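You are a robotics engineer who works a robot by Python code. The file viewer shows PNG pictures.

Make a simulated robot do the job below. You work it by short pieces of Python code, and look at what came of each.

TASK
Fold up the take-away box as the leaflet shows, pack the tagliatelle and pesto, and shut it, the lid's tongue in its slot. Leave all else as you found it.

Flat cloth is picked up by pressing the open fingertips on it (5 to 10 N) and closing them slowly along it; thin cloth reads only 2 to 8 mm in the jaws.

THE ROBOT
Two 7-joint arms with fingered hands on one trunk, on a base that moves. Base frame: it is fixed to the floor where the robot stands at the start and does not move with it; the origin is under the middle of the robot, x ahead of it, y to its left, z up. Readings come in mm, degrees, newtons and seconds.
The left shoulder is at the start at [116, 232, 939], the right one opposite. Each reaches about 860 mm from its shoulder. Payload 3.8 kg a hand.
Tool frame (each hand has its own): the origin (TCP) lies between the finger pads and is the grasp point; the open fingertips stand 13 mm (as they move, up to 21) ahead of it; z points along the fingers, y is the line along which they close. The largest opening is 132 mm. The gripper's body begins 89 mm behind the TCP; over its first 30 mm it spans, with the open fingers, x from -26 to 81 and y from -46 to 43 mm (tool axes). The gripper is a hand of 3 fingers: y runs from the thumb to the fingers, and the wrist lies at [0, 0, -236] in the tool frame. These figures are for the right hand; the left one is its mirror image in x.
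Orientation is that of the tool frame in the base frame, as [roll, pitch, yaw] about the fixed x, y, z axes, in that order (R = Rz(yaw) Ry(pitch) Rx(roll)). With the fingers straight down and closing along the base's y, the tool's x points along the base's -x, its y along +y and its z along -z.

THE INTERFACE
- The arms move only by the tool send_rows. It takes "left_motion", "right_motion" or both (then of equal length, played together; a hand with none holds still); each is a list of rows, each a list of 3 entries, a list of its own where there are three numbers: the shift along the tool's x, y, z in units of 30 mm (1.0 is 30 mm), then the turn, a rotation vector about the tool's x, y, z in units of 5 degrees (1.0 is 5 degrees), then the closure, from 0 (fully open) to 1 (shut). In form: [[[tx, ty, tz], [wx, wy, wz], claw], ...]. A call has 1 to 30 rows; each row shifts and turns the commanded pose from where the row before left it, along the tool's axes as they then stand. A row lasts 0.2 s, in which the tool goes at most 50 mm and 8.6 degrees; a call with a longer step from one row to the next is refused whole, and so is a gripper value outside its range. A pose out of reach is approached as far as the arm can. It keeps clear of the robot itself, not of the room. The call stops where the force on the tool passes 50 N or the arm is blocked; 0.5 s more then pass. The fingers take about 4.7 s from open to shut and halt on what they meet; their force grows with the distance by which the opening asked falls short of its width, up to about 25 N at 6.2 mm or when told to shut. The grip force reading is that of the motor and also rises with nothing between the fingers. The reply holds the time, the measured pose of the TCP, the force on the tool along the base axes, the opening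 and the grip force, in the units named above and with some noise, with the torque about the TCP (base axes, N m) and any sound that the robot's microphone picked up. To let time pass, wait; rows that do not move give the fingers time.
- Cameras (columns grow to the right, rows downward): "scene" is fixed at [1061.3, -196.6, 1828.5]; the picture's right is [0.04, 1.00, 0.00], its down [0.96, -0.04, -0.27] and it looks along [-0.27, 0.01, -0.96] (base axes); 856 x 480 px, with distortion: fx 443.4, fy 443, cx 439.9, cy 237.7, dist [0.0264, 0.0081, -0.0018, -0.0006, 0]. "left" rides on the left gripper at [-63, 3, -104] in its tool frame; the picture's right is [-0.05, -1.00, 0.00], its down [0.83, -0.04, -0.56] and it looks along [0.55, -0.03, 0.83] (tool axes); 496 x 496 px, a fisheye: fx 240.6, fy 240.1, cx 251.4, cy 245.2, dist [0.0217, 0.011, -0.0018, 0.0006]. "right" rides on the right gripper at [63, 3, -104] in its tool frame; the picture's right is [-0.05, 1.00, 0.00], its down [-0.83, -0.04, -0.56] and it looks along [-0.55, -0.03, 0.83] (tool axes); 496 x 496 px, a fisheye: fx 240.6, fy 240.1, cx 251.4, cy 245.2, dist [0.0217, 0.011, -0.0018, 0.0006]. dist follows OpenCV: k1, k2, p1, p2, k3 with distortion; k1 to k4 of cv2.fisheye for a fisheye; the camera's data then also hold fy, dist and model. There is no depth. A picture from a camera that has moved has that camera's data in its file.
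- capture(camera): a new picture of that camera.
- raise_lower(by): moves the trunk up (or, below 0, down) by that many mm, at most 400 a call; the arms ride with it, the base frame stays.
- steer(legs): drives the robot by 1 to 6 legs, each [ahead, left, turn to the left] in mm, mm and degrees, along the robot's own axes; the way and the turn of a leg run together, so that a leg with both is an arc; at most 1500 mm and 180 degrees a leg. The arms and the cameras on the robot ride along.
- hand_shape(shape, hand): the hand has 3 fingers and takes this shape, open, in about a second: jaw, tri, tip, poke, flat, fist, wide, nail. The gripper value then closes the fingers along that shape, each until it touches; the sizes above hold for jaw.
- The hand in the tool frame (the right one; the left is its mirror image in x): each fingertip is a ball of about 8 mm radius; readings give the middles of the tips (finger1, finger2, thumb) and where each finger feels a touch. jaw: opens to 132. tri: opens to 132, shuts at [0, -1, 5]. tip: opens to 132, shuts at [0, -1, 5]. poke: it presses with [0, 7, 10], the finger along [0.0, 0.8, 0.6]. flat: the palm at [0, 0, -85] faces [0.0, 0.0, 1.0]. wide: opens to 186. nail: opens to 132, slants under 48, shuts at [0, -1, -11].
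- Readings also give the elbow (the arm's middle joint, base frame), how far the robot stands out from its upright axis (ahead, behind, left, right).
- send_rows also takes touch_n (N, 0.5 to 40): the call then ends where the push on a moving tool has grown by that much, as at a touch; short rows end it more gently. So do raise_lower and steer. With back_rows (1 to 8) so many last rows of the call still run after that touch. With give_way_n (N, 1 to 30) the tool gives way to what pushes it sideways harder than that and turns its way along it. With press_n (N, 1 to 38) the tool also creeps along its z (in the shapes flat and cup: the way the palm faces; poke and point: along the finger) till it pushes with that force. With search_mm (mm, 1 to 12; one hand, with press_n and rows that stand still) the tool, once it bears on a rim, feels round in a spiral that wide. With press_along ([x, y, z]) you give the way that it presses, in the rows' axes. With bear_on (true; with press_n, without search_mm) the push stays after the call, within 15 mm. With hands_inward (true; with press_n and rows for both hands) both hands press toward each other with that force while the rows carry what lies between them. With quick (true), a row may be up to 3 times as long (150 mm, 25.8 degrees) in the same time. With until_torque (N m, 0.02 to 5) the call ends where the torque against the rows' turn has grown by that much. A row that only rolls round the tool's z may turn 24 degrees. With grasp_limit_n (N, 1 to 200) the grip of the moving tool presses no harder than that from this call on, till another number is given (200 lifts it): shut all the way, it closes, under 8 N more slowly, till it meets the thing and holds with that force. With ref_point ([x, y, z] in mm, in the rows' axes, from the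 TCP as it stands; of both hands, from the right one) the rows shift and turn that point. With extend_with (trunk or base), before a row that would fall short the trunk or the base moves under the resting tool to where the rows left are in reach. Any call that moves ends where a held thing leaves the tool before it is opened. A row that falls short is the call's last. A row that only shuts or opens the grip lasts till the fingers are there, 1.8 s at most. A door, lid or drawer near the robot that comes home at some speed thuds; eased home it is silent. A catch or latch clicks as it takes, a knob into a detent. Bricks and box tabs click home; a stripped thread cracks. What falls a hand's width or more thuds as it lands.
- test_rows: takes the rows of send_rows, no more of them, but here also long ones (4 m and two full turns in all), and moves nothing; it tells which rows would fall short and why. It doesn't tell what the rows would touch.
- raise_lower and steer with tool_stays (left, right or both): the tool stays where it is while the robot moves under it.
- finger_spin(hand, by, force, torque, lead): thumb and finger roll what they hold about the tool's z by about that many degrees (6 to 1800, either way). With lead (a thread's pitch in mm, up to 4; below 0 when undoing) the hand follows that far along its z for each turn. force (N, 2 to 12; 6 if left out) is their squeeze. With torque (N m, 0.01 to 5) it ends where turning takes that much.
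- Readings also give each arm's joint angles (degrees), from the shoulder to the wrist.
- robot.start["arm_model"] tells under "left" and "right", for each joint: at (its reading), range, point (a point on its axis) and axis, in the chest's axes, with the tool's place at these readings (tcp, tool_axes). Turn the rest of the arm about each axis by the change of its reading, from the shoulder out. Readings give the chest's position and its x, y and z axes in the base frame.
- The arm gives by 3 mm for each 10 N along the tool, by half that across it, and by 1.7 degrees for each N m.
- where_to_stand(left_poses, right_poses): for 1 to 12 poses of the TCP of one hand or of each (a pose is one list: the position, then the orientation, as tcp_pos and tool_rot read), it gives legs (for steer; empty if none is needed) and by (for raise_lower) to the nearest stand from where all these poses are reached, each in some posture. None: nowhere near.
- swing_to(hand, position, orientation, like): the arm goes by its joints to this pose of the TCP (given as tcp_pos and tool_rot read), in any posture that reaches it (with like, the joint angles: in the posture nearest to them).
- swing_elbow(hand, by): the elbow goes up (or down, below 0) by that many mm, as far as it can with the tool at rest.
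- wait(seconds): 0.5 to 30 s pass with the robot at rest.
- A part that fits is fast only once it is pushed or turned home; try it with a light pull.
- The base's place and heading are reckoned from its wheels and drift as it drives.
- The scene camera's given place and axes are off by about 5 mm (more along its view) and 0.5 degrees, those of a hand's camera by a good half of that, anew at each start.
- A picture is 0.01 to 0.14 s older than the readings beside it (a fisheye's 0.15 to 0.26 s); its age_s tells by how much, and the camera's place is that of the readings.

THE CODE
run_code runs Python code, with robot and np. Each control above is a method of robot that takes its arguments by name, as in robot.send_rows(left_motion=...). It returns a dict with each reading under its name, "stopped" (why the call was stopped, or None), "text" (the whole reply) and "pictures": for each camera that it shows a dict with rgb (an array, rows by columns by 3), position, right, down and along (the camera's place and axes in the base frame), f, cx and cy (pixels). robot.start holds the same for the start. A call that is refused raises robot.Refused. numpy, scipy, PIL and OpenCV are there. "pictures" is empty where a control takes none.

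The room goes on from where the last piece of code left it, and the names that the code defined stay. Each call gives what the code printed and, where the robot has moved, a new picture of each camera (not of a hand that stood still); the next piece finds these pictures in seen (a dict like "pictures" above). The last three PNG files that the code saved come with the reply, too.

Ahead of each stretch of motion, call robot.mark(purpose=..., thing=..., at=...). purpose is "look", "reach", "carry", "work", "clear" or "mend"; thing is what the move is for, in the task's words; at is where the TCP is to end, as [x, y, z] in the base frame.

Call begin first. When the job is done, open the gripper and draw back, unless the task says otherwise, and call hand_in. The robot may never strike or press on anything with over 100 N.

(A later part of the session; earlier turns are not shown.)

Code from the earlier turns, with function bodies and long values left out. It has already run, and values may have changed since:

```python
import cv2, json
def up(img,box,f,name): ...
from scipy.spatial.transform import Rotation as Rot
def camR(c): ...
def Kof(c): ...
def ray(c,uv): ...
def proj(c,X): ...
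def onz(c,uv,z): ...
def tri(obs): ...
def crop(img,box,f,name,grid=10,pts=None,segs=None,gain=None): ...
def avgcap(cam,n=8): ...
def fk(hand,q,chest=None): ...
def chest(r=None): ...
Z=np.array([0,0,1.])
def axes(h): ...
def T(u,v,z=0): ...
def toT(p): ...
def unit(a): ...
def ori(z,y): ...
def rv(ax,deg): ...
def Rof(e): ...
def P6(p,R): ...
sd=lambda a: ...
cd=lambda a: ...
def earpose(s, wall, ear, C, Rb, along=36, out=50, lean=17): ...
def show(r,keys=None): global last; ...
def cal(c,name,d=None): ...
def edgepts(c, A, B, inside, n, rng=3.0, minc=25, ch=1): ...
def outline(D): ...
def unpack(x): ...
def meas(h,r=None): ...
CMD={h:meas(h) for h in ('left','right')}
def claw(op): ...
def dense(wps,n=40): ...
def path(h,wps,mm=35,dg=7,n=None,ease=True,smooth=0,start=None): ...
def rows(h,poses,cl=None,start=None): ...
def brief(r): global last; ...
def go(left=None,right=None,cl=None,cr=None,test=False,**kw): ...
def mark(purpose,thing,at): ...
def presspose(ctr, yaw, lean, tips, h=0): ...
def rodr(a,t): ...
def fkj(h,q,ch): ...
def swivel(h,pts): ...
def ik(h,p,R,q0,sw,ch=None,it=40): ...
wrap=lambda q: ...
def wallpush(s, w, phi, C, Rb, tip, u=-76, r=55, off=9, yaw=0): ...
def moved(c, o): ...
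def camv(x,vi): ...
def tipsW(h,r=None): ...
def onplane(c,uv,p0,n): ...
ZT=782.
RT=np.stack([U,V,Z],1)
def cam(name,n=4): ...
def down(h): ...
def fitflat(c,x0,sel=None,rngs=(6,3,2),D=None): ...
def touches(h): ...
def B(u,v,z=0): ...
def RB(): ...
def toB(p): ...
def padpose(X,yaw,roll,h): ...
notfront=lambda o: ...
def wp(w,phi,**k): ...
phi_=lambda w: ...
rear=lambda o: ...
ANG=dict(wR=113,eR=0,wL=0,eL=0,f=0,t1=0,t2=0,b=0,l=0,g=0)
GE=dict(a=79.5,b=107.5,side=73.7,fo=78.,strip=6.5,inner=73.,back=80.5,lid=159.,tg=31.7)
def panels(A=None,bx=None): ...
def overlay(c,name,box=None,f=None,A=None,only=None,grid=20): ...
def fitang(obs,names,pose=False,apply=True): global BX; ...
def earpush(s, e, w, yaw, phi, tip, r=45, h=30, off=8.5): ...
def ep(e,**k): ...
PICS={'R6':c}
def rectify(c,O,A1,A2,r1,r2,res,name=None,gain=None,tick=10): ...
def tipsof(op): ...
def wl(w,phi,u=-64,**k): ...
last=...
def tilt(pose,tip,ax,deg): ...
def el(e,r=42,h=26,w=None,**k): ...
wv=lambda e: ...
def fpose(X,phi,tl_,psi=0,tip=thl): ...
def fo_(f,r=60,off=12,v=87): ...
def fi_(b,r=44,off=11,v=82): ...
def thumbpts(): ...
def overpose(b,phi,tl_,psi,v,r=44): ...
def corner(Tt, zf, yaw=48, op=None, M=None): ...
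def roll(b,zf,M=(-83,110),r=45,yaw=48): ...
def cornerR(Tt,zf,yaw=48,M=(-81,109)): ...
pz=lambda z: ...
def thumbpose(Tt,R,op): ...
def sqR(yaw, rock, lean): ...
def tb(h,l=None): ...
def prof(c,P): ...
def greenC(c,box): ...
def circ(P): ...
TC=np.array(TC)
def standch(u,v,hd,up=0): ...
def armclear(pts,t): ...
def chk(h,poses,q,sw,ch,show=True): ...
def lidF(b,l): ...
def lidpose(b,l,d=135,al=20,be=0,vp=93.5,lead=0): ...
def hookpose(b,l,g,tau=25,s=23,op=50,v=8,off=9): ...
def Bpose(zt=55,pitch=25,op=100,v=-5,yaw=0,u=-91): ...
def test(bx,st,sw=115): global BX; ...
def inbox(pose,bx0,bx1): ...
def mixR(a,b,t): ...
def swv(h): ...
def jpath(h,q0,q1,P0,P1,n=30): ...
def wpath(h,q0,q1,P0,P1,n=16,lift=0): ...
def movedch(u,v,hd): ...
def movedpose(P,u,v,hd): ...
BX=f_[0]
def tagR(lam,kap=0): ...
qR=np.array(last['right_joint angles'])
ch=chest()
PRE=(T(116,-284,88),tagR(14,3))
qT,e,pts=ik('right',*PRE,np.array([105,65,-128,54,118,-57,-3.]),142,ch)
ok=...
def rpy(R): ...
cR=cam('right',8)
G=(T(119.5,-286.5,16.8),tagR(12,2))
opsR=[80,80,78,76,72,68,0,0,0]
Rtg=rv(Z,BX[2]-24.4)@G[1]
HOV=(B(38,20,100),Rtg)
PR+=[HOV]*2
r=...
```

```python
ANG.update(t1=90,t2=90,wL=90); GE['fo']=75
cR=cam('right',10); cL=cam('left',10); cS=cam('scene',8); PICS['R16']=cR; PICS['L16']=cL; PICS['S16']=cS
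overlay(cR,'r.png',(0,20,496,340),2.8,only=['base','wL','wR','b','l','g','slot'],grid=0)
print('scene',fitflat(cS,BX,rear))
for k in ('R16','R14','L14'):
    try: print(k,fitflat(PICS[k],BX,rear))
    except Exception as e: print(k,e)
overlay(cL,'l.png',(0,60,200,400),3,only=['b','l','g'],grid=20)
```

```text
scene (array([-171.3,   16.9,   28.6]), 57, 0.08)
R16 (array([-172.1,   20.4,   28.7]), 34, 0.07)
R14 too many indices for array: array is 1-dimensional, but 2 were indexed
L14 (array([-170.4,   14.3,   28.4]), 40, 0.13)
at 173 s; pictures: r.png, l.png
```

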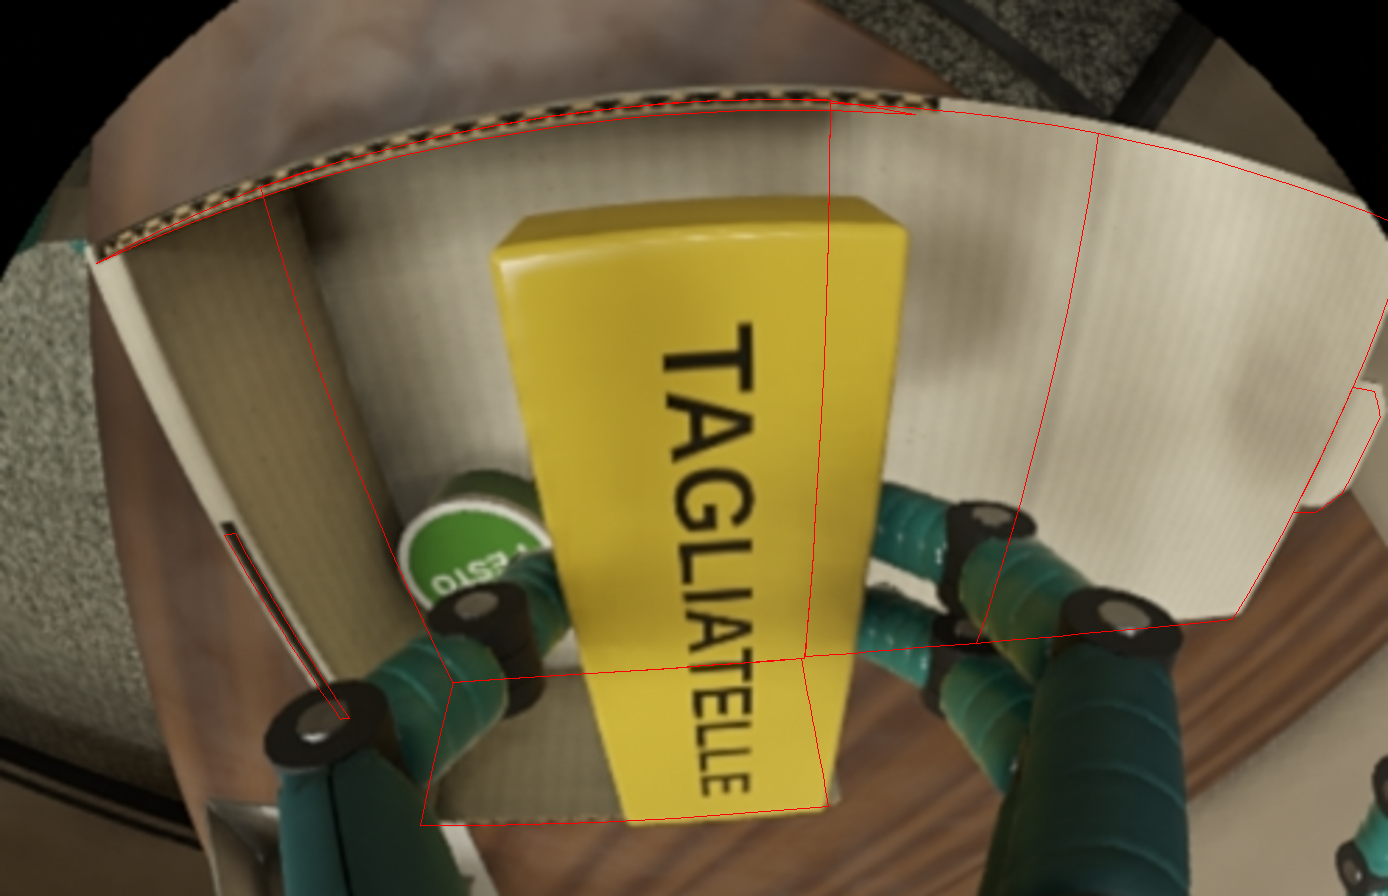

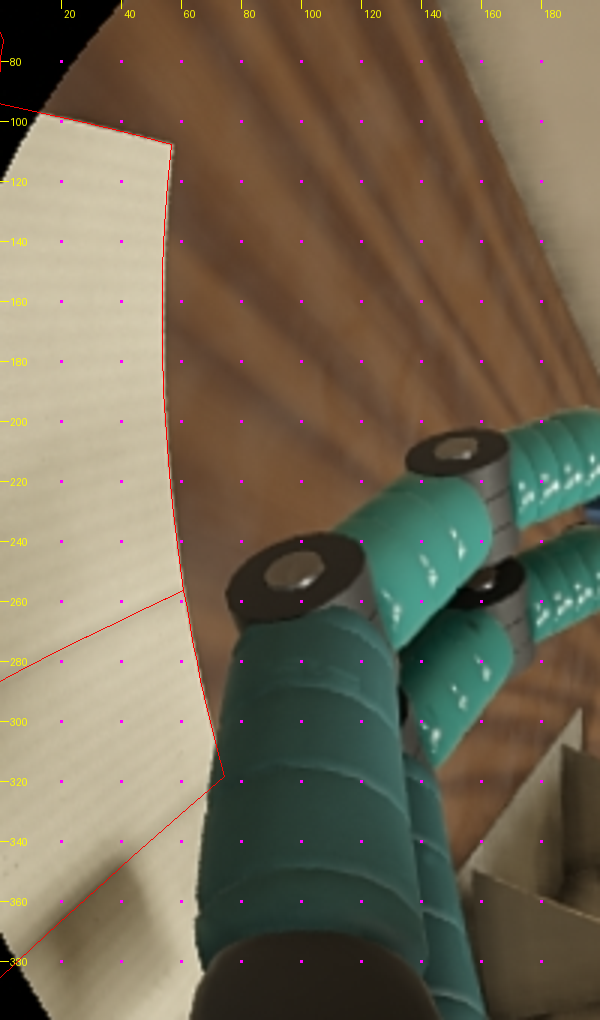

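```python
BX=np.array([-171.3,17.3,28.6])
PP=(B(39,19,19.5),Rtg)
PR=path('right',[(B(39,19,32),Rtg)],n=5)+path('right',[PP],n=3,ease=False,start=(B(39,19,32),Rtg))
r=go(right=PR); tb('right')
AL=23
GL=lidpose(0,0,al=AL,be=-4); PREL=(GL[0]-GL[1][:,2]*65+Z*35,GL[1])
ch=chest(); qL=np.array(last['left_joint angles'])
for sw in (110,120,130):
    qP,e,pts=ik('left',*PREL,np.array([61,58,-80,56,-117,-43,20.]),sw,ch); print(sw,qP)
    chk('left',[GL,lidpose(0,50,al=AL),lidpose(0,105,al=AL),lidpose(0,135,al=AL),lidpose(45,90,al=AL),lidpose(90,60,be=15,al=AL),lidpose(90,82,be=20,al=AL)],qP,sw,ch)
qP,e,pts=ik('left',*PREL,qP,122,ch)
for s in np.linspace(0,1,9):
    t,R,pts,_=fkj('left',qL+(qP-qL)*s,ch); print(toB(t).round(0),toB(pts[5]).round(0),toT(pts[5]).round(0),toT(pts[3]).round(0))
```

```text
t 175.0 stopped: None ["right joints allow a turn about the tool's z of: [140.0, -200.0]", 'stops so far: 1'] chest [215.9, 37.3, 1158.7]
  left T [ 35.9  93.9 208.9] err [-0.2 -0.   0.3] [0. 0. 0.] F [0.6 0.2 0. ] M [-0.03, 0.0, 0.03] op 39.4 0.0 
     q [27.4, 41.3, -3.5, 105.0, -124.6, 24.8, -10.1] elbowT [-370.8  420.5  138.2] tips [[-12.0, 27.7, 5.1], [12.0, 28.4, 4.9], [0.2, -28.5, 4.3]] {}
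  right T [-145.8   52.7   20.6] err [0.3 0.1 1.1] [-0.1 -0.1 -0.1] F [0.1 0.3 0.5] M [-0.01, 0.01, -0.02] op 50.9 15.0 
     q [111.2, -4.4, -105.8, 52.3, 99.1, -68.2, 33.4] elbowT [-348.5 -119.8  372.4] tips [[10.8, 32.8, 5.5], [-12.0, 32.9, 5.3], [-0.4, -33.5, 4.2]] {'right_touch': [[10.8, 27.6, 4.9], [-12.3, 27.8, 5.3], [-0.4, -27.7, 4.4]], "right joints allow a turn about the tool's z of": [140.0, -200.0]}
right tipsB [[72.4, 28.3, 14.1], [72.3, 6.0, 19.1], [6.0, 17.7, 15.4]] touchB [[67.2, 28.4, 14.5], [67.2, 5.7, 19.0], [11.8, 17.7, 15.4]]
110 [  17.2   72.6  -42.9   86.7 -117.8  -35.8    5.5]
   left [ 39. 243.  -0.] q [  35   64  -60   71 -115  -39    7] e 0.0 d 539 elb [-340.  479.  225.] wr [-145.  390.   16.] clr 581
   left [ -2. 221. 102.] q [  33   67  -59   78 -118  -60  -40] e 0.0 d 519 elb [-347.  492.  236.] wr [-158.  383.   31.] clr 553
   left [-107.  163.  129.] q [  29   70  -58   88 -136  -66  -89] e 0.0 d 487 elb [-359.  506.  244.] wr [-190.  366.   40.] clr 494
   left [-160.  135.   95.] q [  28   69  -59   90 -149  -63 -114] e 0.0 d 481 elb [-364.  505.  237.] wr [-207.  357.   29.] clr 476
   left [-181.  123.  152.] q [  25   76  -54  105 -144  -56 -118] e 0.001 d 426 elb [-372.  528.  274.] wr [-227.  346.   86.] clr 450
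   left [-249.   86.  149.] q [  25   85  -50  121 -159  -35 -120] e 0.0 d 356 elb [-374.  542.  321.] wr [-255.  322.  157.] clr 415
   left [-264.   78.  101.] q [  27   86  -54  127 -168  -17 -131] e 0.0 d 329 elb [-369.  540.  327.] wr [-276.  304.  169.] clr 408
120 [  25.7   76.9  -57.6   87.1 -107.7  -42.4    1.1]
   left [ 39. 243.  -0.] q [  42   66  -74   71 -105  -45    4] e 0.0 d 539 elb [-321.  474.  244.] wr [-145.  390.   16.] clr 579
   left [ -2. 221. 102.] q [  41   70  -73   78 -109  -66  -43] e 0.0 d 518 elb [-325.  486.  257.] wr [-158.  383.   31.] clr 553
   left [-107.  163.  129.] q [  39   72  -73   88 -128  -71  -94] e 0.0 d 486 elb [-334.  498.  266.] wr [-190.  366.   40.] clr 494
   left [-160.  135.   95.] q [  38   71  -73   90 -140  -67 -121] e 0.002 d 480 elb [-338.  497.  259.] wr [-207.  357.   29.] clr 476
   left [-181.  123.  152.] q [  38   80  -72  105 -135  -61 -125] e 0.0 d 424 elb [-344.  518.  301.] wr [-227.  346.   86.] clr 450
   left [-249.   86.  149.] q [  43   89  -73  122 -145  -39 -133] e 0.0 d 353 elb [-346.  529.  353.] wr [-255.  322.  157.] clr 415
   left [-264.   78.  101.] q [  48   89  -79  128 -141  -21 -157] e 0.0 d 326 elb [-340.  525.  360.] wr [-276.  304.  169.] clr 408
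130 [ 37.1  79.6 -75.1  87.4 -99.5 -49.4  -1.3]
   left [ 39. 243.  -0.] q [ 50  67 -88  71 -96 -51   2] e 0.0 d 539 elb [-301.  463.  261.] wr [-145.  390.   16.] clr 577
   left [ -2. 221. 102.] q [  50   71  -89   78 -101  -72  -45] e 0.0 d 518 elb [-304.  474.  276.] wr [-158.  383.   31.] clr 553
   left [-107.  163.  129.] q [  50   74  -89   89 -120  -77  -98] e 0.0 d 486 elb [-310.  485.  287.] wr [-190.  366.   40.] clr 494
   left [-160.  135.   95.] q [  48   72  -90   90 -131  -72 -126] e 0.0 d 480 elb [-312.  484.  279.] wr [-207.  357.   29.] clr 476
   left [-181.  123.  152.] q [  53   81  -92  105 -127  -67 -131] e 0.0 d 424 elb [-316.  502.  326.] wr [-227.  346.   86.] clr 450
   left [-249.   86.  149.] q [  66   89 -102  122 -134  -45 -143] e 0.0 d 353 elb [-318.  509.  382.] wr [-255.  322.  157.] clr 415
   left [-264.   78.  101.] q [  71   89 -107  128 -125  -28 -172] e 0.0 d 327 elb [-312.  503.  389.] wr [-276.  304.  169.] clr 408
[219. -33. 208.] [147. 192. 224.] [-134.  256.  224.] [-370.  419.  139.]
[211. -38. 187.] [145. 188. 200.] [-134.  252.  200.] [-366.  435.  153.]
[206. -36. 163.] [145. 192. 175.] [-136.  255.  175.] [-363.  451.  169.]
[206. -24. 136.] [146. 204. 148.] [-141.  266.  148.] [-361.  465.  185.]
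[211.  -4. 109.] [149. 223. 122.] [-147.  285.  122.] [-360.  479.  202.]
[220.  24.  84.] [154. 251.  99.] [-156.  311.   99.] [-360.  493.  221.]
[234.  61.  63.] [160. 286.  79.] [-167.  345.   79.] [-361.  505.  240.]
[250. 106.  47.] [168. 327.  64.] [-180.  385.   64.] [-364.  517.  260.]
[268. 157.  39.] [176. 374.  56.] [-196.  430.   56.] [-367.  527.  281.]
at 175 s; pictures: scene, right
```

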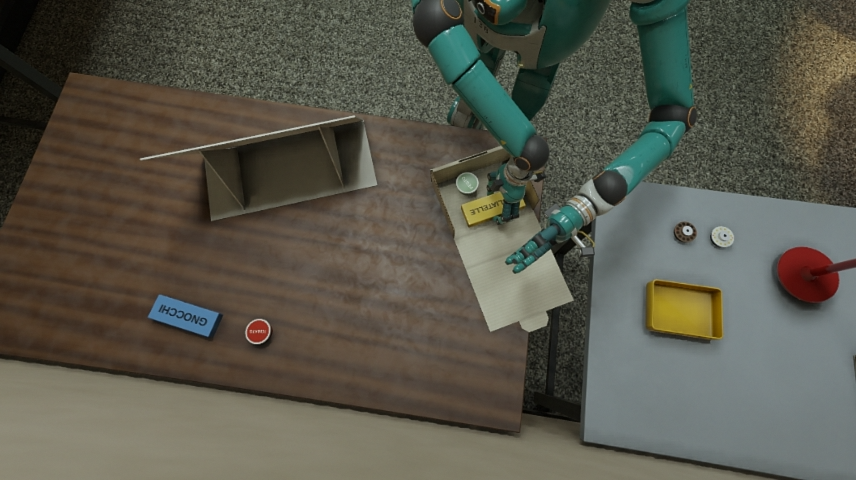

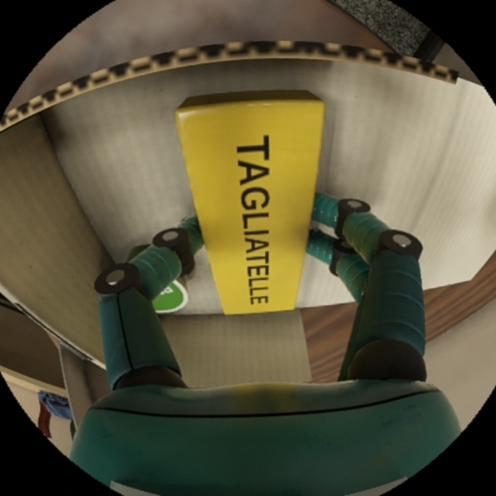

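```python
PREL=(GL[0]-GL[1][:,2]*52+Z*62,GL[1])
qP,e,pts=ik('left',*PREL,qP,124,ch); print(qP)
for s in np.linspace(0,1,9):
    t,R,pts,_=fkj('left',qL+(qP-qL)*s,ch); print(toB(t+R@[0,39,0]).round(0),toB(t+R@[0,60,-48]).round(0))
mark('reach','lid',GL[0])
r=robot.swing_to(hand='left',position=[float(a) for a in PREL[0]],orientation=rpy(PREL[1]),like=[float(a) for a in qP]); CMD['left']=PREL; brief(r)
print(swv('left'))
cL=cam('left',10); PICS['L17']=cL
print(fitflat(cL,BX,rear))
overlay(cL,'l.png',(0,0,300,440),2.6,only=['b','l','g','wL'],grid=0)
```

```text
[  33.7   81.4  -66.4   90.8 -100.2  -43.6   -1.7]
[219. -30. 169.] [203.  17. 151.]
[204. -41. 154.] [191.   6. 136.]
[194. -43. 134.] [183.   5. 115.]
[191. -34. 111.] [181.  13.  92.]
[195. -16.  87.] [184.  31.  68.]
[206.  11.  64.] [194.  59.  46.]
[224.  48.  45.] [209.  95.  27.]
[246.  94.  32.] [229. 141.  14.]
[272. 148.  26.] [253. 193.   9.]
t 177.5 stopped: None ['stops so far: 1'] chest [216.0, 37.3, 1158.7]
  left T [ -1.  276.2  65.7] err [0.2 0.5 0.5] [-0.1  0.2  0. ] F [0.3 0.3 0.8] M [-0.02, 0.0, 0.0] op 39.4 0.0 
     q [32.4, 80.9, -64.2, 90.4, -101.4, -42.5, -0.9] elbowT [-361.4  526.   303.4] tips [[-12.0, 27.7, 5.1], [12.0, 28.4, 4.9], [0.2, -28.5, 4.3]] {}
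  right T [-146.3   53.1   20.5] err [-0.1  0.4  1. ] [-0.1 -0.1 -0.1] F [0.6 0.6 0.8] M [0.01, 0.03, -0.03] op 50.9 14.9 
     q [112.1, -4.7, -107.3, 52.4, 100.8, -67.2, 33.3] elbowT [-350.6 -116.9  377.9] tips [[10.8, 32.8, 5.5], [-12.0, 32.9, 5.3], [-0.4, -33.5, 4.2]] {'right_touch': [[11.1, 27.6, 5.6], [-12.1, 27.5, 4.4], [0.4, -28.3, 3.5]]}
122.70015216990258
(array([-177.4,   23.2,   28.6]), 57, 0.5)
at 177 s; pictures: scene, left, l.png
```

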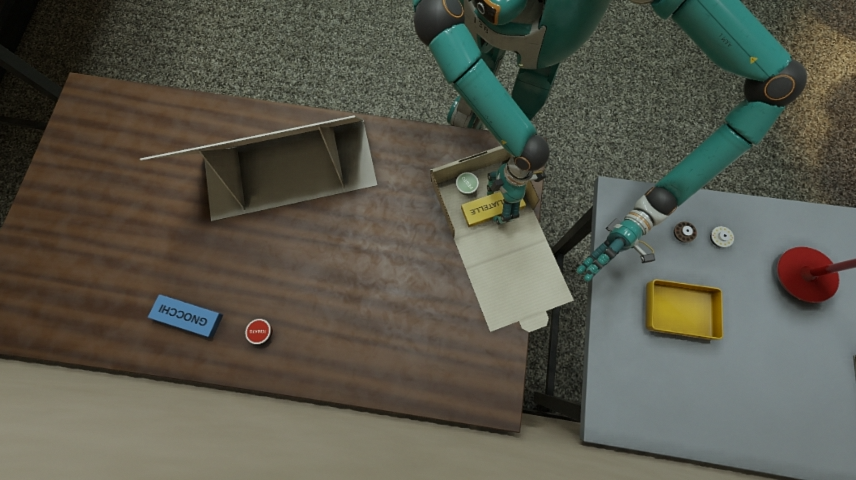

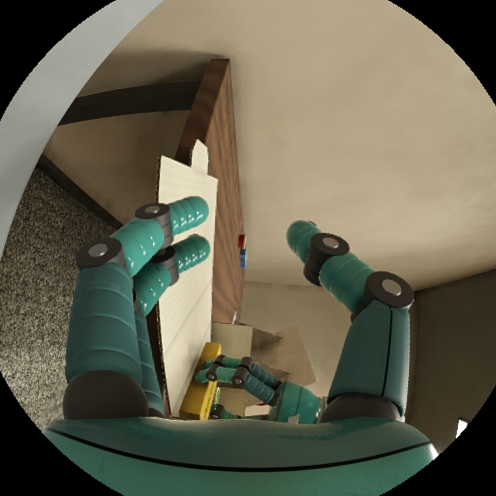

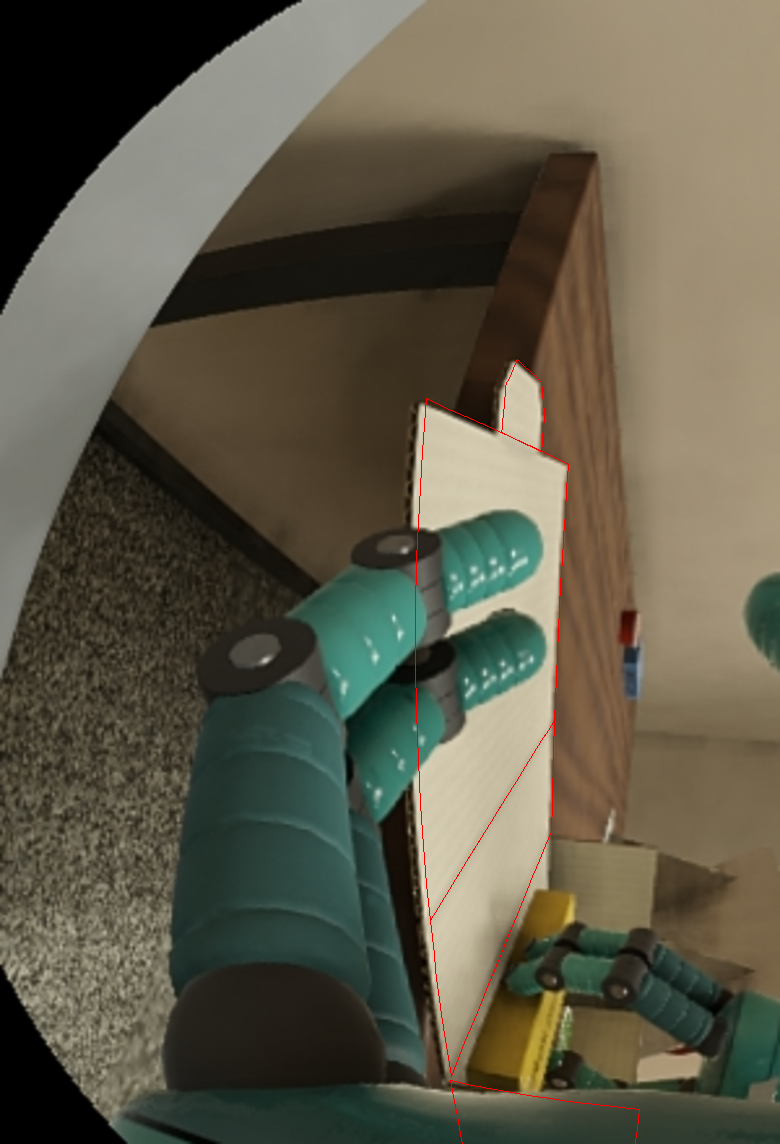

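```python
for z in (-40,-50,-60,-70):
    print(z,toT(onz(cL,np.array([[80,95.],[58,125],[130,32]]),ZT+z)).round(0).tolist(),toT(onz(cS,np.array([[598.5,177.],[581,441]]),ZT+z)).round(0).tolist())
g_=cL['rgb'].astype(float).mean(2)
for y in (60,100,150,200):
    row=g_[y]; x0=int(248-np.sqrt(255**2-(y-245)**2))+8; x0=max(x0,3); k=x0+np.argmin(np.diff(cv2.GaussianBlur(g_,(0,0),1)[y])[x0:150]); print((k+.5,y),[toT(onz(cL,np.array([k+.5,y]),ZT+z)).round(0).tolist() for z in (-40,-60)])
```

```text
-40 [[62.0, 319.0, -40.0], [36.0, 321.0, -40.0], [142.0, 320.0, -40.0]] [[-287.0, 318.0, -40.0], [367.0, 312.0, -40.0]]
-50 [[72.0, 313.0, -50.0], [43.0, 314.0, -50.0], [159.0, 314.0, -50.0]] [[-292.0, 321.0, -50.0], [368.0, 315.0, -50.0]]
-60 [[81.0, 307.0, -60.0], [51.0, 308.0, -60.0], [176.0, 308.0, -60.0]] [[-297.0, 324.0, -60.0], [369.0, 318.0, -60.0]]
-70 [[91.0, 300.0, -70.0], [58.0, 302.0, -70.0], [193.0, 302.0, -70.0]] [[-302.0, 327.0, -70.0], [370.0, 321.0, -70.0]]
(np.float64(103.5), 60) [[98.0, 321.0, -40.0], [123.0, 309.0, -60.0]]
(np.float64(73.5), 100) [[56.0, 321.0, -40.0], [74.0, 309.0, -60.0]]
(np.float64(42.5), 150) [[19.0, 321.0, -40.0], [30.0, 309.0, -60.0]]
(np.float64(19.5), 200) [[-10.0, 321.0, -40.0], [-3.0, 309.0, -60.0]]
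at 177 s; pictures: none, as the robot has not moved
```

```python
GL=lidpose(0,0,al=AL,be=-12,vp=94.5); zL=GL[1][:,2]
PL=path('left',[(GL[0]-zL*41+Z*14,GL[1]),(GL[0]-zL*22+Z*1,GL[1]),GL],n=8)+[GL]*3
opsL=[32,30,28,28,28,26,22,16,0,0,0]
for (p,R),o in zip(PL,opsL): print(toB(tipsof(o)@R.T+p).round(0).tolist(),toT(p+R@[-23,57,-48]).round(0),toT(p+R@[-26,45,-95]).round(0))
PP2=(PP[0]-Z*2.5,PP[1]); PR=path('right',[PP2],n=4,ease=False); PR+=[PP2]*(len(PL)-4)
r=go(left=PL,right=PR,cl=[claw(o) for o in opsL],grasp_limit_n=20); tb('left'); tb('right')
cL=cam('left',10); PICS['L18']=cL; LOG18=last
```

```text
[[264.0, 137.0, 36.0], [286.0, 146.0, 36.0], [276.0, 139.0, 85.0]] [-27. 326.   7.] [-61. 356.  23.]
[[265.0, 135.0, 24.0], [287.0, 144.0, 24.0], [278.0, 135.0, 71.0]] [-26. 325.  -3.] [-60. 355.  15.]
[[266.0, 132.0, 12.0], [288.0, 142.0, 12.0], [279.0, 131.0, 56.0]] [-25. 324. -14.] [-58. 354.   6.]
[[267.0, 129.0, -1.0], [289.0, 139.0, -1.0], [281.0, 126.0, 44.0]] [-23. 323. -24.] [-56. 352.  -3.]
[[271.0, 120.0, -10.0], [293.0, 130.0, -10.0], [285.0, 117.0, 34.0]] [-16. 317. -33.] [-48. 346. -12.]
[[275.0, 110.0, -17.0], [297.0, 120.0, -17.0], [289.0, 108.0, 26.0]] [ -7. 310. -41.] [-39. 340. -19.]
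[[281.0, 98.0, -18.0], [303.0, 107.0, -18.0], [294.0, 96.0, 21.0]] [  3. 302. -44.] [-29. 331. -23.]
[[283.0, 93.0, -16.0], [305.0, 102.0, -16.0], [296.0, 92.0, 16.0]] [  7. 299. -46.] [-25. 328. -24.]
[[283.0, 91.0, -9.0], [306.0, 100.0, -9.0], [296.0, 93.0, 9.0]] [  7. 299. -46.] [-25. 328. -24.]
[[283.0, 91.0, -9.0], [306.0, 100.0, -9.0], [296.0, 93.0, 9.0]] [  7. 299. -46.] [-25. 328. -24.]
[[283.0, 91.0, -9.0], [306.0, 100.0, -9.0], [296.0, 93.0, 9.0]] [  7. 299. -46.] [-25. 328. -24.]
t 181.2 stopped: None ["left joints allow a turn about the tool's z of: [210.0, -170.0]", "right joints allow a turn about the tool's z of: [140.0, -200.0]", 'stops so far: 1'] chest [215.8, 37.3, 1158.7]
  left T [ 38.9 243.   -1. ] err [ 0.  -1.3 -1.3] [-0.4 -0.3 -0.2] F [ 1.7 -0.1  1.1] M [-0.01, -0.01, -0.03] op 0.0 19.7 
     q [40.1, 70.1, -67.6, 77.2, -106.0, -32.4, 3.3] elbowT [-330.5  489.6  256.6] tips [[-11.5, 7.2, 5.2], [11.2, 6.4, 4.0], [-0.2, -8.8, 3.0]] {'left_mean force': [0.86, -0.75, 0.35], 'left_touch': [[-12.2, 1.5, 4.2], [11.9, 1.1, 4.3], [0.5, -2.3, 4.6]], "left joints allow a turn about the tool's z of": [210.0, -170.0]}
  right T [-145.7   52.7   20.3] err [0.4 0.  3.3] [-0.1 -0.1 -0.1] F [-1.1 -0.6  1.8] M [-0.01, -0.02, 0.05] op 50.3 20.2 
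     q [112.0, -4.7, -107.2, 52.1, 100.8, -67.3, 33.1] elbowT [-351.5 -118.7  377.3] tips [[10.8, 32.8, 5.5], [-12.0, 32.9, 5.3], [-0.4, -33.5, 4.2]] {'right_mean force': [-0.1, 0.18, 3.02], 'right_touch': [[11.0, 28.0, 5.3], [-12.3, 28.5, 5.2], [1.1, -28.6, 3.6]], "right joints allow a turn about the tool's z of": [140.0, -200.0]}
left tipsB [[304.6, 98.6, -9.1], [283.3, 90.7, -8.0], [294.6, 93.3, 7.0]] touchB [[305.3, 98.7, -3.3], [283.2, 89.2, -2.9], [294.1, 92.7, 0.3]]
right tipsB [[72.5, 28.1, 13.8], [72.3, 5.9, 18.8], [6.1, 17.6, 15.1]] touchB [[67.7, 28.4, 13.8], [67.9, 5.6, 18.8], [11.0, 19.2, 15.5]]
at 181 s; pictures: scene, left
```

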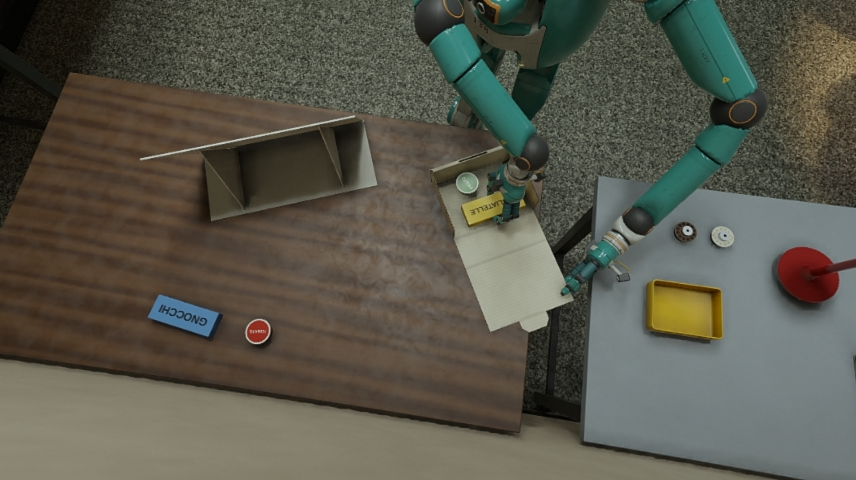

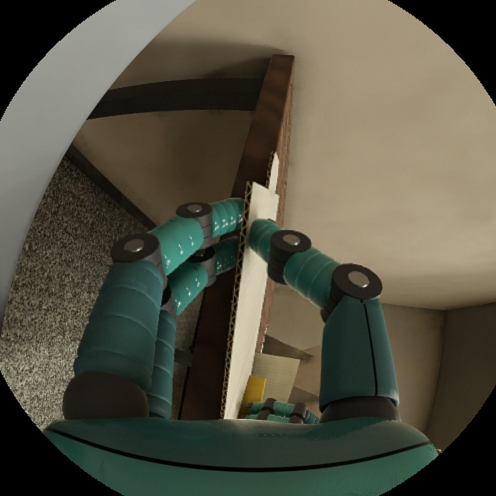

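```python
def lp(b,l,be=0,lead=0,**k): return lidpose(b,l,al=AL,be=be,vp=94,lead=lead,**k)
ls=[1.5,4,8,13.5,19.5,26,32.5,39,45,50]
PL=[lp(2*l/50,l,be=-12+10*l/50,lead=3*l/50) for l in ls]
PP3=(PP[0]-Z*7.5,PP[1]); PR=path('right',[PP3],n=3,ease=False); PR+=[PP3]*(len(PL)-3)
mark('work','lid',lp(2,102)[0])
r=go(left=PL,right=PR); tb('left')
cL=cam('left',10); PICS['L19']=cL; cS=cam('scene',6)
ANG.update(b=2,l=50); overlay(cL,'l.png',(100,100,400,440),3,only=['b','l','g','wL'],grid=0); overlay(cS,'s.png',(410,130,610,350),5,only=['b','l','g','wL','wR','f'],grid=0)
```

```text
t 183.7 stopped: None ["left joints allow a turn about the tool's z of: [150.0, -220.0]", "right joints allow a turn about the tool's z of: [140.0, -200.0]", 'stops so far: 1'] chest [213.2, 39.2, 1158.8]
  left T [ -5.2 220.5 107.6] err [0.2 1.  0.2] [ 0.2 -0.   0.4] F [1.1 2.3 1.5] M [-0.02, 0.07, 0.07] op 0.0 20.5 
     q [33.0, 68.2, -59.1, 79.9, -116.5, -59.2, -46.1] elbowT [-347.4  495.5  242.7] tips [[-11.5, 7.2, 5.2], [11.7, 5.4, 5.0], [0.6, -8.1, 3.3]] {'left_touch': [[-11.8, 1.9, 5.2], [11.0, -0.1, 4.8], [0.1, -2.1, 4.6]], "left joints allow a turn about the tool's z of": [150.0, -220.0]}
  right T [-144.7   53.1   19.2] err [1.5 0.4 7.2] [-0.2 -0.1 -0.1] F [-0.4 -0.9 12.6] M [-0.02, 0.07, 0.07] op 50.9 19.6 
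     q [111.6, -5.0, -107.2, 51.5, 100.6, -67.4, 32.8] elbowT [-351.8 -114.2  373.5] tips [[10.8, 32.8, 5.5], [-12.0, 32.9, 5.3], [-0.4, -33.5, 4.2]] {'right_touch': [[10.4, 26.7, 4.9], [-12.5, 27.8, 5.6], [0.3, -29.1, 3.4]], "right joints allow a turn about the tool's z of": [140.0, -200.0]}
left tipsB [[256.4, 98.9, 113.6], [242.7, 89.9, 97.1], [237.1, 95.3, 112.9]] touchB [[252.2, 98.9, 117.0], [238.5, 90.2, 100.8], [242.6, 94.6, 110.1]]
at 184 s; pictures: scene, left, l.png, s.png
```

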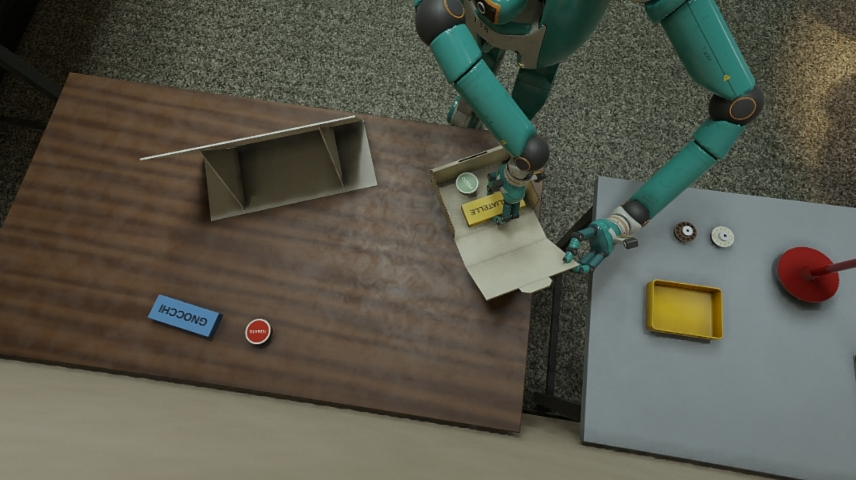

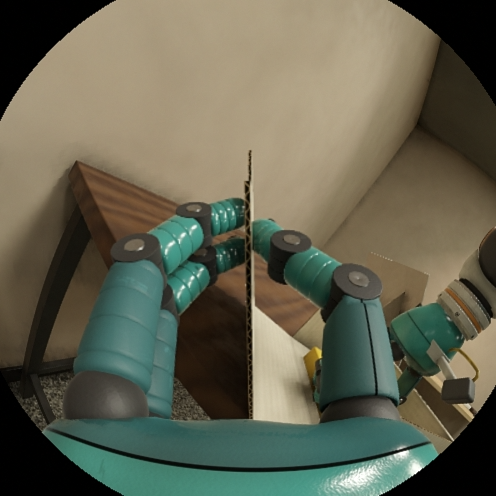

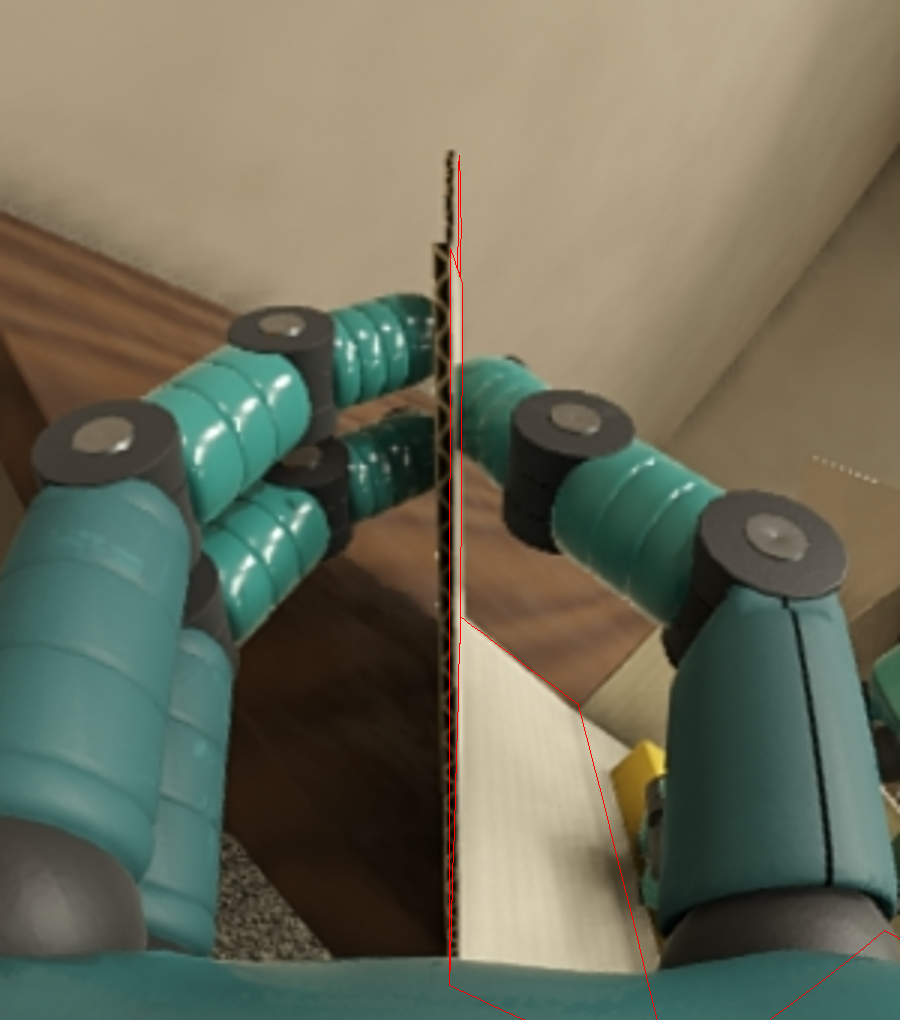

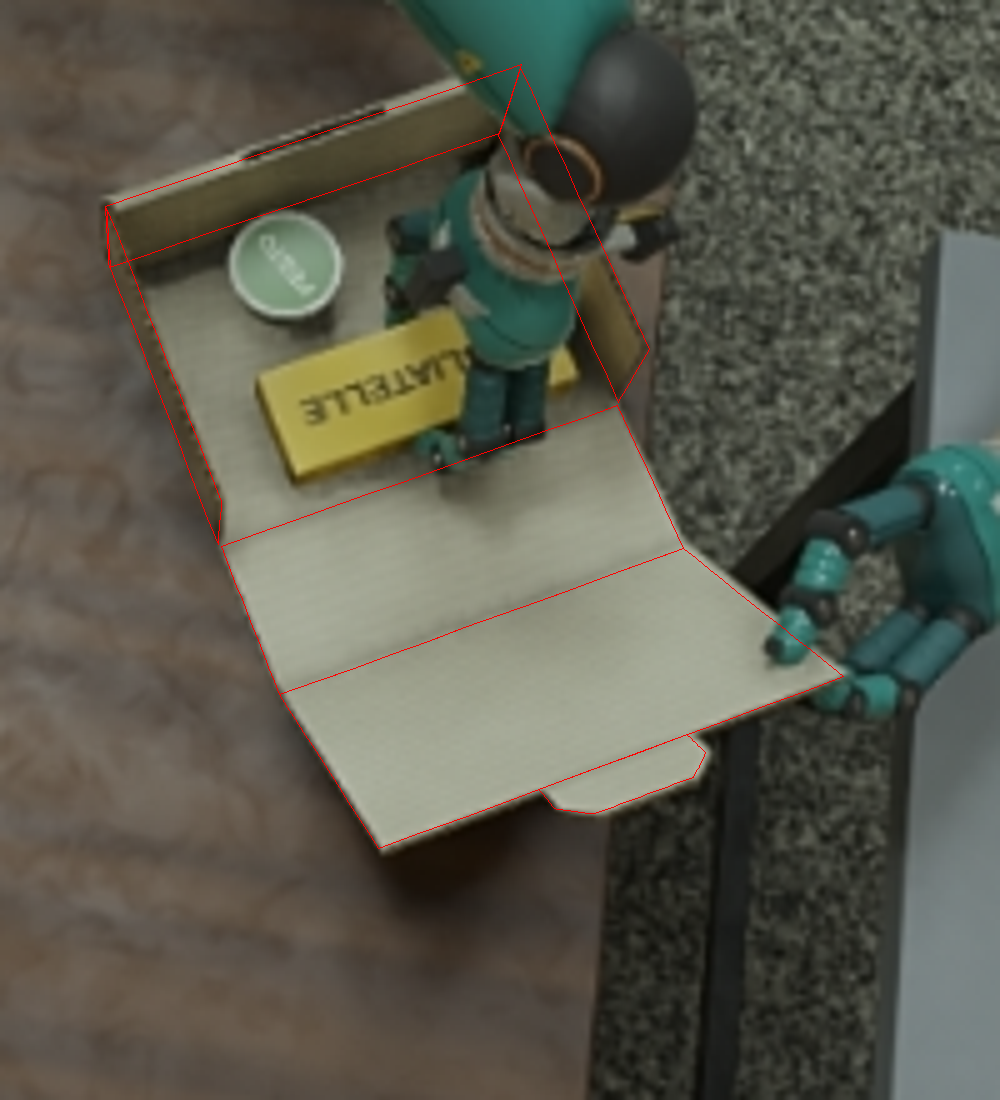

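```python
ls=[53,59,66,73,80,87,93,98,100]
PL=[lp(2,l,be=-2+2*(l-50)/50,lead=3+2*(l-50)/50) for l in ls]
r=go(left=PL); tb('left')
def hook(b,l,g,s=None,extra=0,op=50,v=6):
    tau=22+28*np.clip(g,0,140)/140; th=90+tau-g      # contact direction from the finger's axis toward the pad
    off=1.25+max(7,10.3*cd(th))+extra
    s=s or np.interp(g,[0,50,80,110,140],[23,24,26,25,23])
    return hookpose(b,l,g,tau=tau,s=s,op=op,v=v,off=off)
H0=hook(2,100,0,extra=7); Hup=hook(2,100,0,s=58,extra=2)
qR=np.array(last['right_joint angles'])
wp=[(B(39,19,23),Rtg),(B(37,19,70),Rtg),(B(36,14,150),mixR(Rtg,H0[1],.5)),(B(55,8,200),mixR(Rtg,H0[1],.9)),Hup]
PR=[(B(39,19,18),Rtg),(B(39,19,22),Rtg),(B(39,19,22),Rtg)]
PR+=path('right',wp,mm=30,smooth=1,start=PR[-1])
opsR=[0,0,68]+[68]*4+[50]*(len(PR)-7)
H,e,n=lidF(2,100)
for (p,R),o in zip(PR,opsR):
    o=max(o,56); Q=toB(np.array([[0,o/2+8,5],[0,o/4+46,-46],[0,35,-95]])@R.T+p); print(Q.round(0).tolist(),((Q-H)@n).round(0),((Q-H)@e).round(0))
chk('right',[Hup,H0,hook(2,100,70),hook(2,100,140),Bpose()],qR,swv('right'),chest())
go(right=PR,cr=[claw(o) for o in opsR],test=True)
```

```text
t 185.8 stopped: None ["left joints allow a turn about the tool's z of: [100.0, -270.0]", 'stops so far: 1'] chest [213.2, 38.8, 1158.8]
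  left T [-101.3  167.   133.6] err [ 0.1 -0.2  0.2] [0.  0.  0.3] F [ 1.6 -1.6  0.9] M [-0.06, 0.05, 0.06] op 0.0 20.0 
     q [29.5, 69.7, -56.2, 87.0, -137.6, -65.5, -88.3] elbowT [-358.5  508.6  243.7] tips [[-11.5, 7.2, 5.2], [11.7, 5.4, 5.0], [0.6, -8.1, 3.3]] {'left_touch': [[-11.6, 2.0, 4.8], [10.5, 0.0, 5.1], [-0.1, -1.9, 3.5]], "left joints allow a turn about the tool's z of": [100.0, -270.0]}
  right T [-144.5   53.    19.2] err [1.6 0.3 7.2] [-0.1 -0.2  0.1] F [-2.4  0.2 13.4] M [-0.04, 0.09, 0.03] op 50.9 20.0 
     q [111.6, -5.1, -107.2, 51.4, 100.6, -67.4, 32.8] elbowT [-350.8 -115.3  373.5] tips [[10.8, 32.8, 5.5], [-12.0, 32.9, 5.3], [-0.4, -33.5, 4.2]] {'right_touch': [[11.4, 27.6, 5.1], [-11.1, 28.1, 5.1], [0.2, -28.5, 3.9]]}
left tipsB [[136.3, 97.6, 147.8], [140.9, 88.8, 126.7], [125.1, 94.6, 131.9]] touchB [[131.3, 98.0, 146.2], [135.4, 89.1, 126.3], [130.8, 94.7, 134.4]]
[[75.0, 18.0, 14.0], [97.0, 29.0, 65.0], [71.0, 39.0, 112.0]] [81. 48. 65.] [ 29.  74. 125.]
[[75.0, 18.0, 18.0], [97.0, 29.0, 69.0], [71.0, 39.0, 116.0]] [80. 47. 64.] [ 33.  78. 129.]
[[81.0, 18.0, 19.0], [100.0, 29.0, 69.0], [71.0, 39.0, 116.0]] [74. 44. 64.] [ 32.  77. 129.]
[[80.0, 18.0, 35.0], [100.0, 29.0, 85.0], [70.0, 39.0, 132.0]] [71. 42. 61.] [ 48.  93. 145.]
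[[80.0, 18.0, 59.0], [99.0, 28.0, 110.0], [69.0, 38.0, 157.0]] [67. 38. 57.] [ 72. 117. 169.]
[[79.0, 17.0, 91.0], [94.0, 26.0, 144.0], [61.0, 35.0, 188.0]] [61. 35. 58.] [103. 151. 202.]
[[78.0, 16.0, 125.0], [88.0, 23.0, 178.0], [51.0, 30.0, 220.0]] [54. 34. 62.] [136. 187. 235.]
[[74.0, 14.0, 155.0], [81.0, 19.0, 211.0], [43.0, 24.0, 249.0]] [52. 34. 64.] [167. 220. 265.]
[[80.0, 11.0, 185.0], [81.0, 15.0, 241.0], [38.0, 17.0, 275.0]] [40. 28. 62.] [195. 249. 292.]
[[93.0, 9.0, 208.0], [88.0, 10.0, 264.0], [41.0, 11.0, 293.0]] [23. 16. 56.] [214. 270. 309.]
[[112.0, 7.0, 217.0], [104.0, 7.0, 273.0], [56.0, 7.0, 300.0]] [ 3. -2. 39.] [220. 276. 312.]
[[127.0, 6.0, 219.0], [119.0, 6.0, 275.0], [71.0, 6.0, 301.0]] [-13. -16.  25.] [218. 274. 310.]
   right [-91.  68. 203.] q [ 125   22 -100   84   87  -42   50] e 0.0 d 500 elb [-361. -232.  498.] wr [-207.    5.  399.] clr 216
   right [-80.  74. 170.] q [ 122   18 -102   80   85  -40   50] e 0.0 d 512 elb [-353. -220.  475.] wr [-196.   10.  366.] clr 198
   right [-106.   60.  149.] q [ 118   25 -106   99   40  -37   91] e 0.001 d 447 elb [-356. -262.  462.] wr [-261.  -25.  307.] clr 164
   right [-99.  64. 117.] q [ 110   22 -112  100    4  -44  117] e 0.0 d 446 elb [-349. -262.  412.] wr [-282.  -36.  228.] clr 129
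   right [-230.  -20.  110.] q [ 106   37 -121  130  -15  -66  122] e 0.0 d 314 elb [-380. -347.  404.] wr [-418. -123.  210.] clr 155
12 every row is in reach
right fingertips at the last pose, as now bent (base frame): [[778.0, -21.0, 1000.0], [785.0, -44.0, 1000.0], [728.0, -49.0, 963.0]]
at 186 s; pictures: scene, left
```

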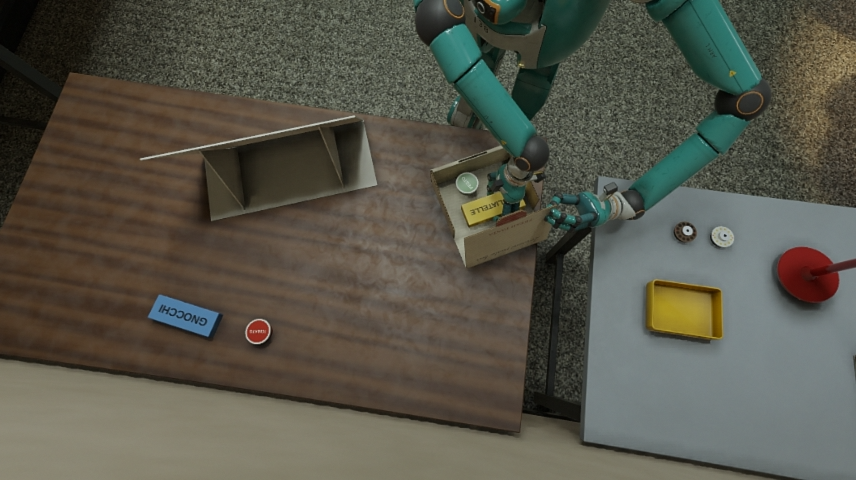

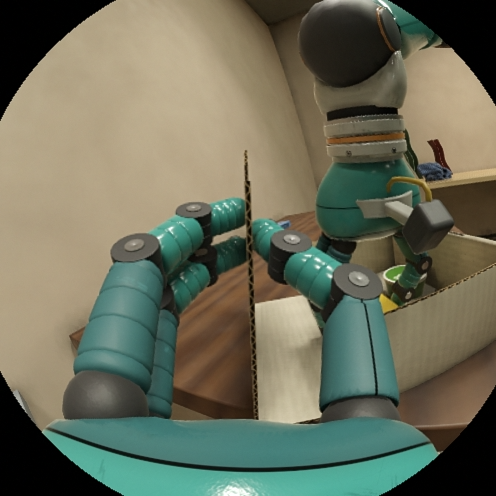

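```python
PR2=PR+[hook(2,100,0,s=45,extra=7),hook(2,100,0,s=31,extra=7),hook(2,100,0,s=24,extra=5)]
mark('reach','tongue',PR2[-1][0])
r=go(right=PR2,cr=[claw(o) for o in opsR+[50]*3]); tb('left'); tb('right')
cL=cam('left',10); cR=cam('right',10); cS=cam('scene',6); PICS['L20']=cL; PICS['R20']=cR; PICS['S20']=cS
ANG.update(b=2,l=100,g=0)
overlay(cL,'l.png',(150,50,496,440),2.6,only=['b','l','g','wL','wR','slot'],grid=0); overlay(cR,'r.png',(0,0,496,400),2.4,only=['b','l','g','wL','wR','slot'],grid=0);overlay(cS,'s.png',(410,120,610,300),5,only=['l','g','wL','wR','f'],grid=0)
```

```text
t 190.0 stopped: None ["right joints allow a turn about the tool's z of: [120.0, -220.0]", 'stops so far: 1'] chest [214.9, 38.6, 1159.3]
  left T [-100.9  168.1  133.6] err [0.5 0.9 0.2] [0.1 0.3 0.2] F [1.6 0.1 0.7] M [-0.05, 0.03, 0.04] op 0.0 20.1 
     q [29.4, 69.9, -56.2, 87.0, -137.6, -65.6, -88.1] elbowT [-357.5  510.3  242.7] tips [[-11.5, 7.2, 5.2], [11.7, 5.4, 5.0], [0.6, -8.1, 3.3]] {'left_touch': [[-12.3, 2.8, 5.0], [11.5, 0.4, 4.8], [-0.2, -1.7, 3.1]]}
  right T [-83.3  72.2 171.1] err [-1.1 -0.5  0.8] [-0.1  0.3  0. ] F [-1.3 -0.2  0. ] M [0.0, 0.0, -0.02] op 50.4 0.1 
     q [121.2, 19.4, -100.0, 81.4, 83.8, -41.7, 50.8] elbowT [-351.8 -227.   472.7] tips [[10.8, 32.8, 5.5], [-12.0, 32.9, 5.3], [-0.4, -33.5, 4.2]] {"right joints allow a turn about the tool's z of": [120.0, -220.0]}
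left tipsB [[137.2, 98.4, 147.8], [141.7, 89.6, 126.7], [126.0, 95.4, 132.0]] touchB [[132.8, 98.8, 147.1], [136.9, 89.8, 125.3], [131.9, 95.9, 134.4]]
right tipsB [[133.9, 16.8, 184.7], [133.9, -6.0, 184.9], [78.0, 5.7, 149.0]] touchB []
at 190 s; pictures: scene, right, l.png, r.png, s.png
```

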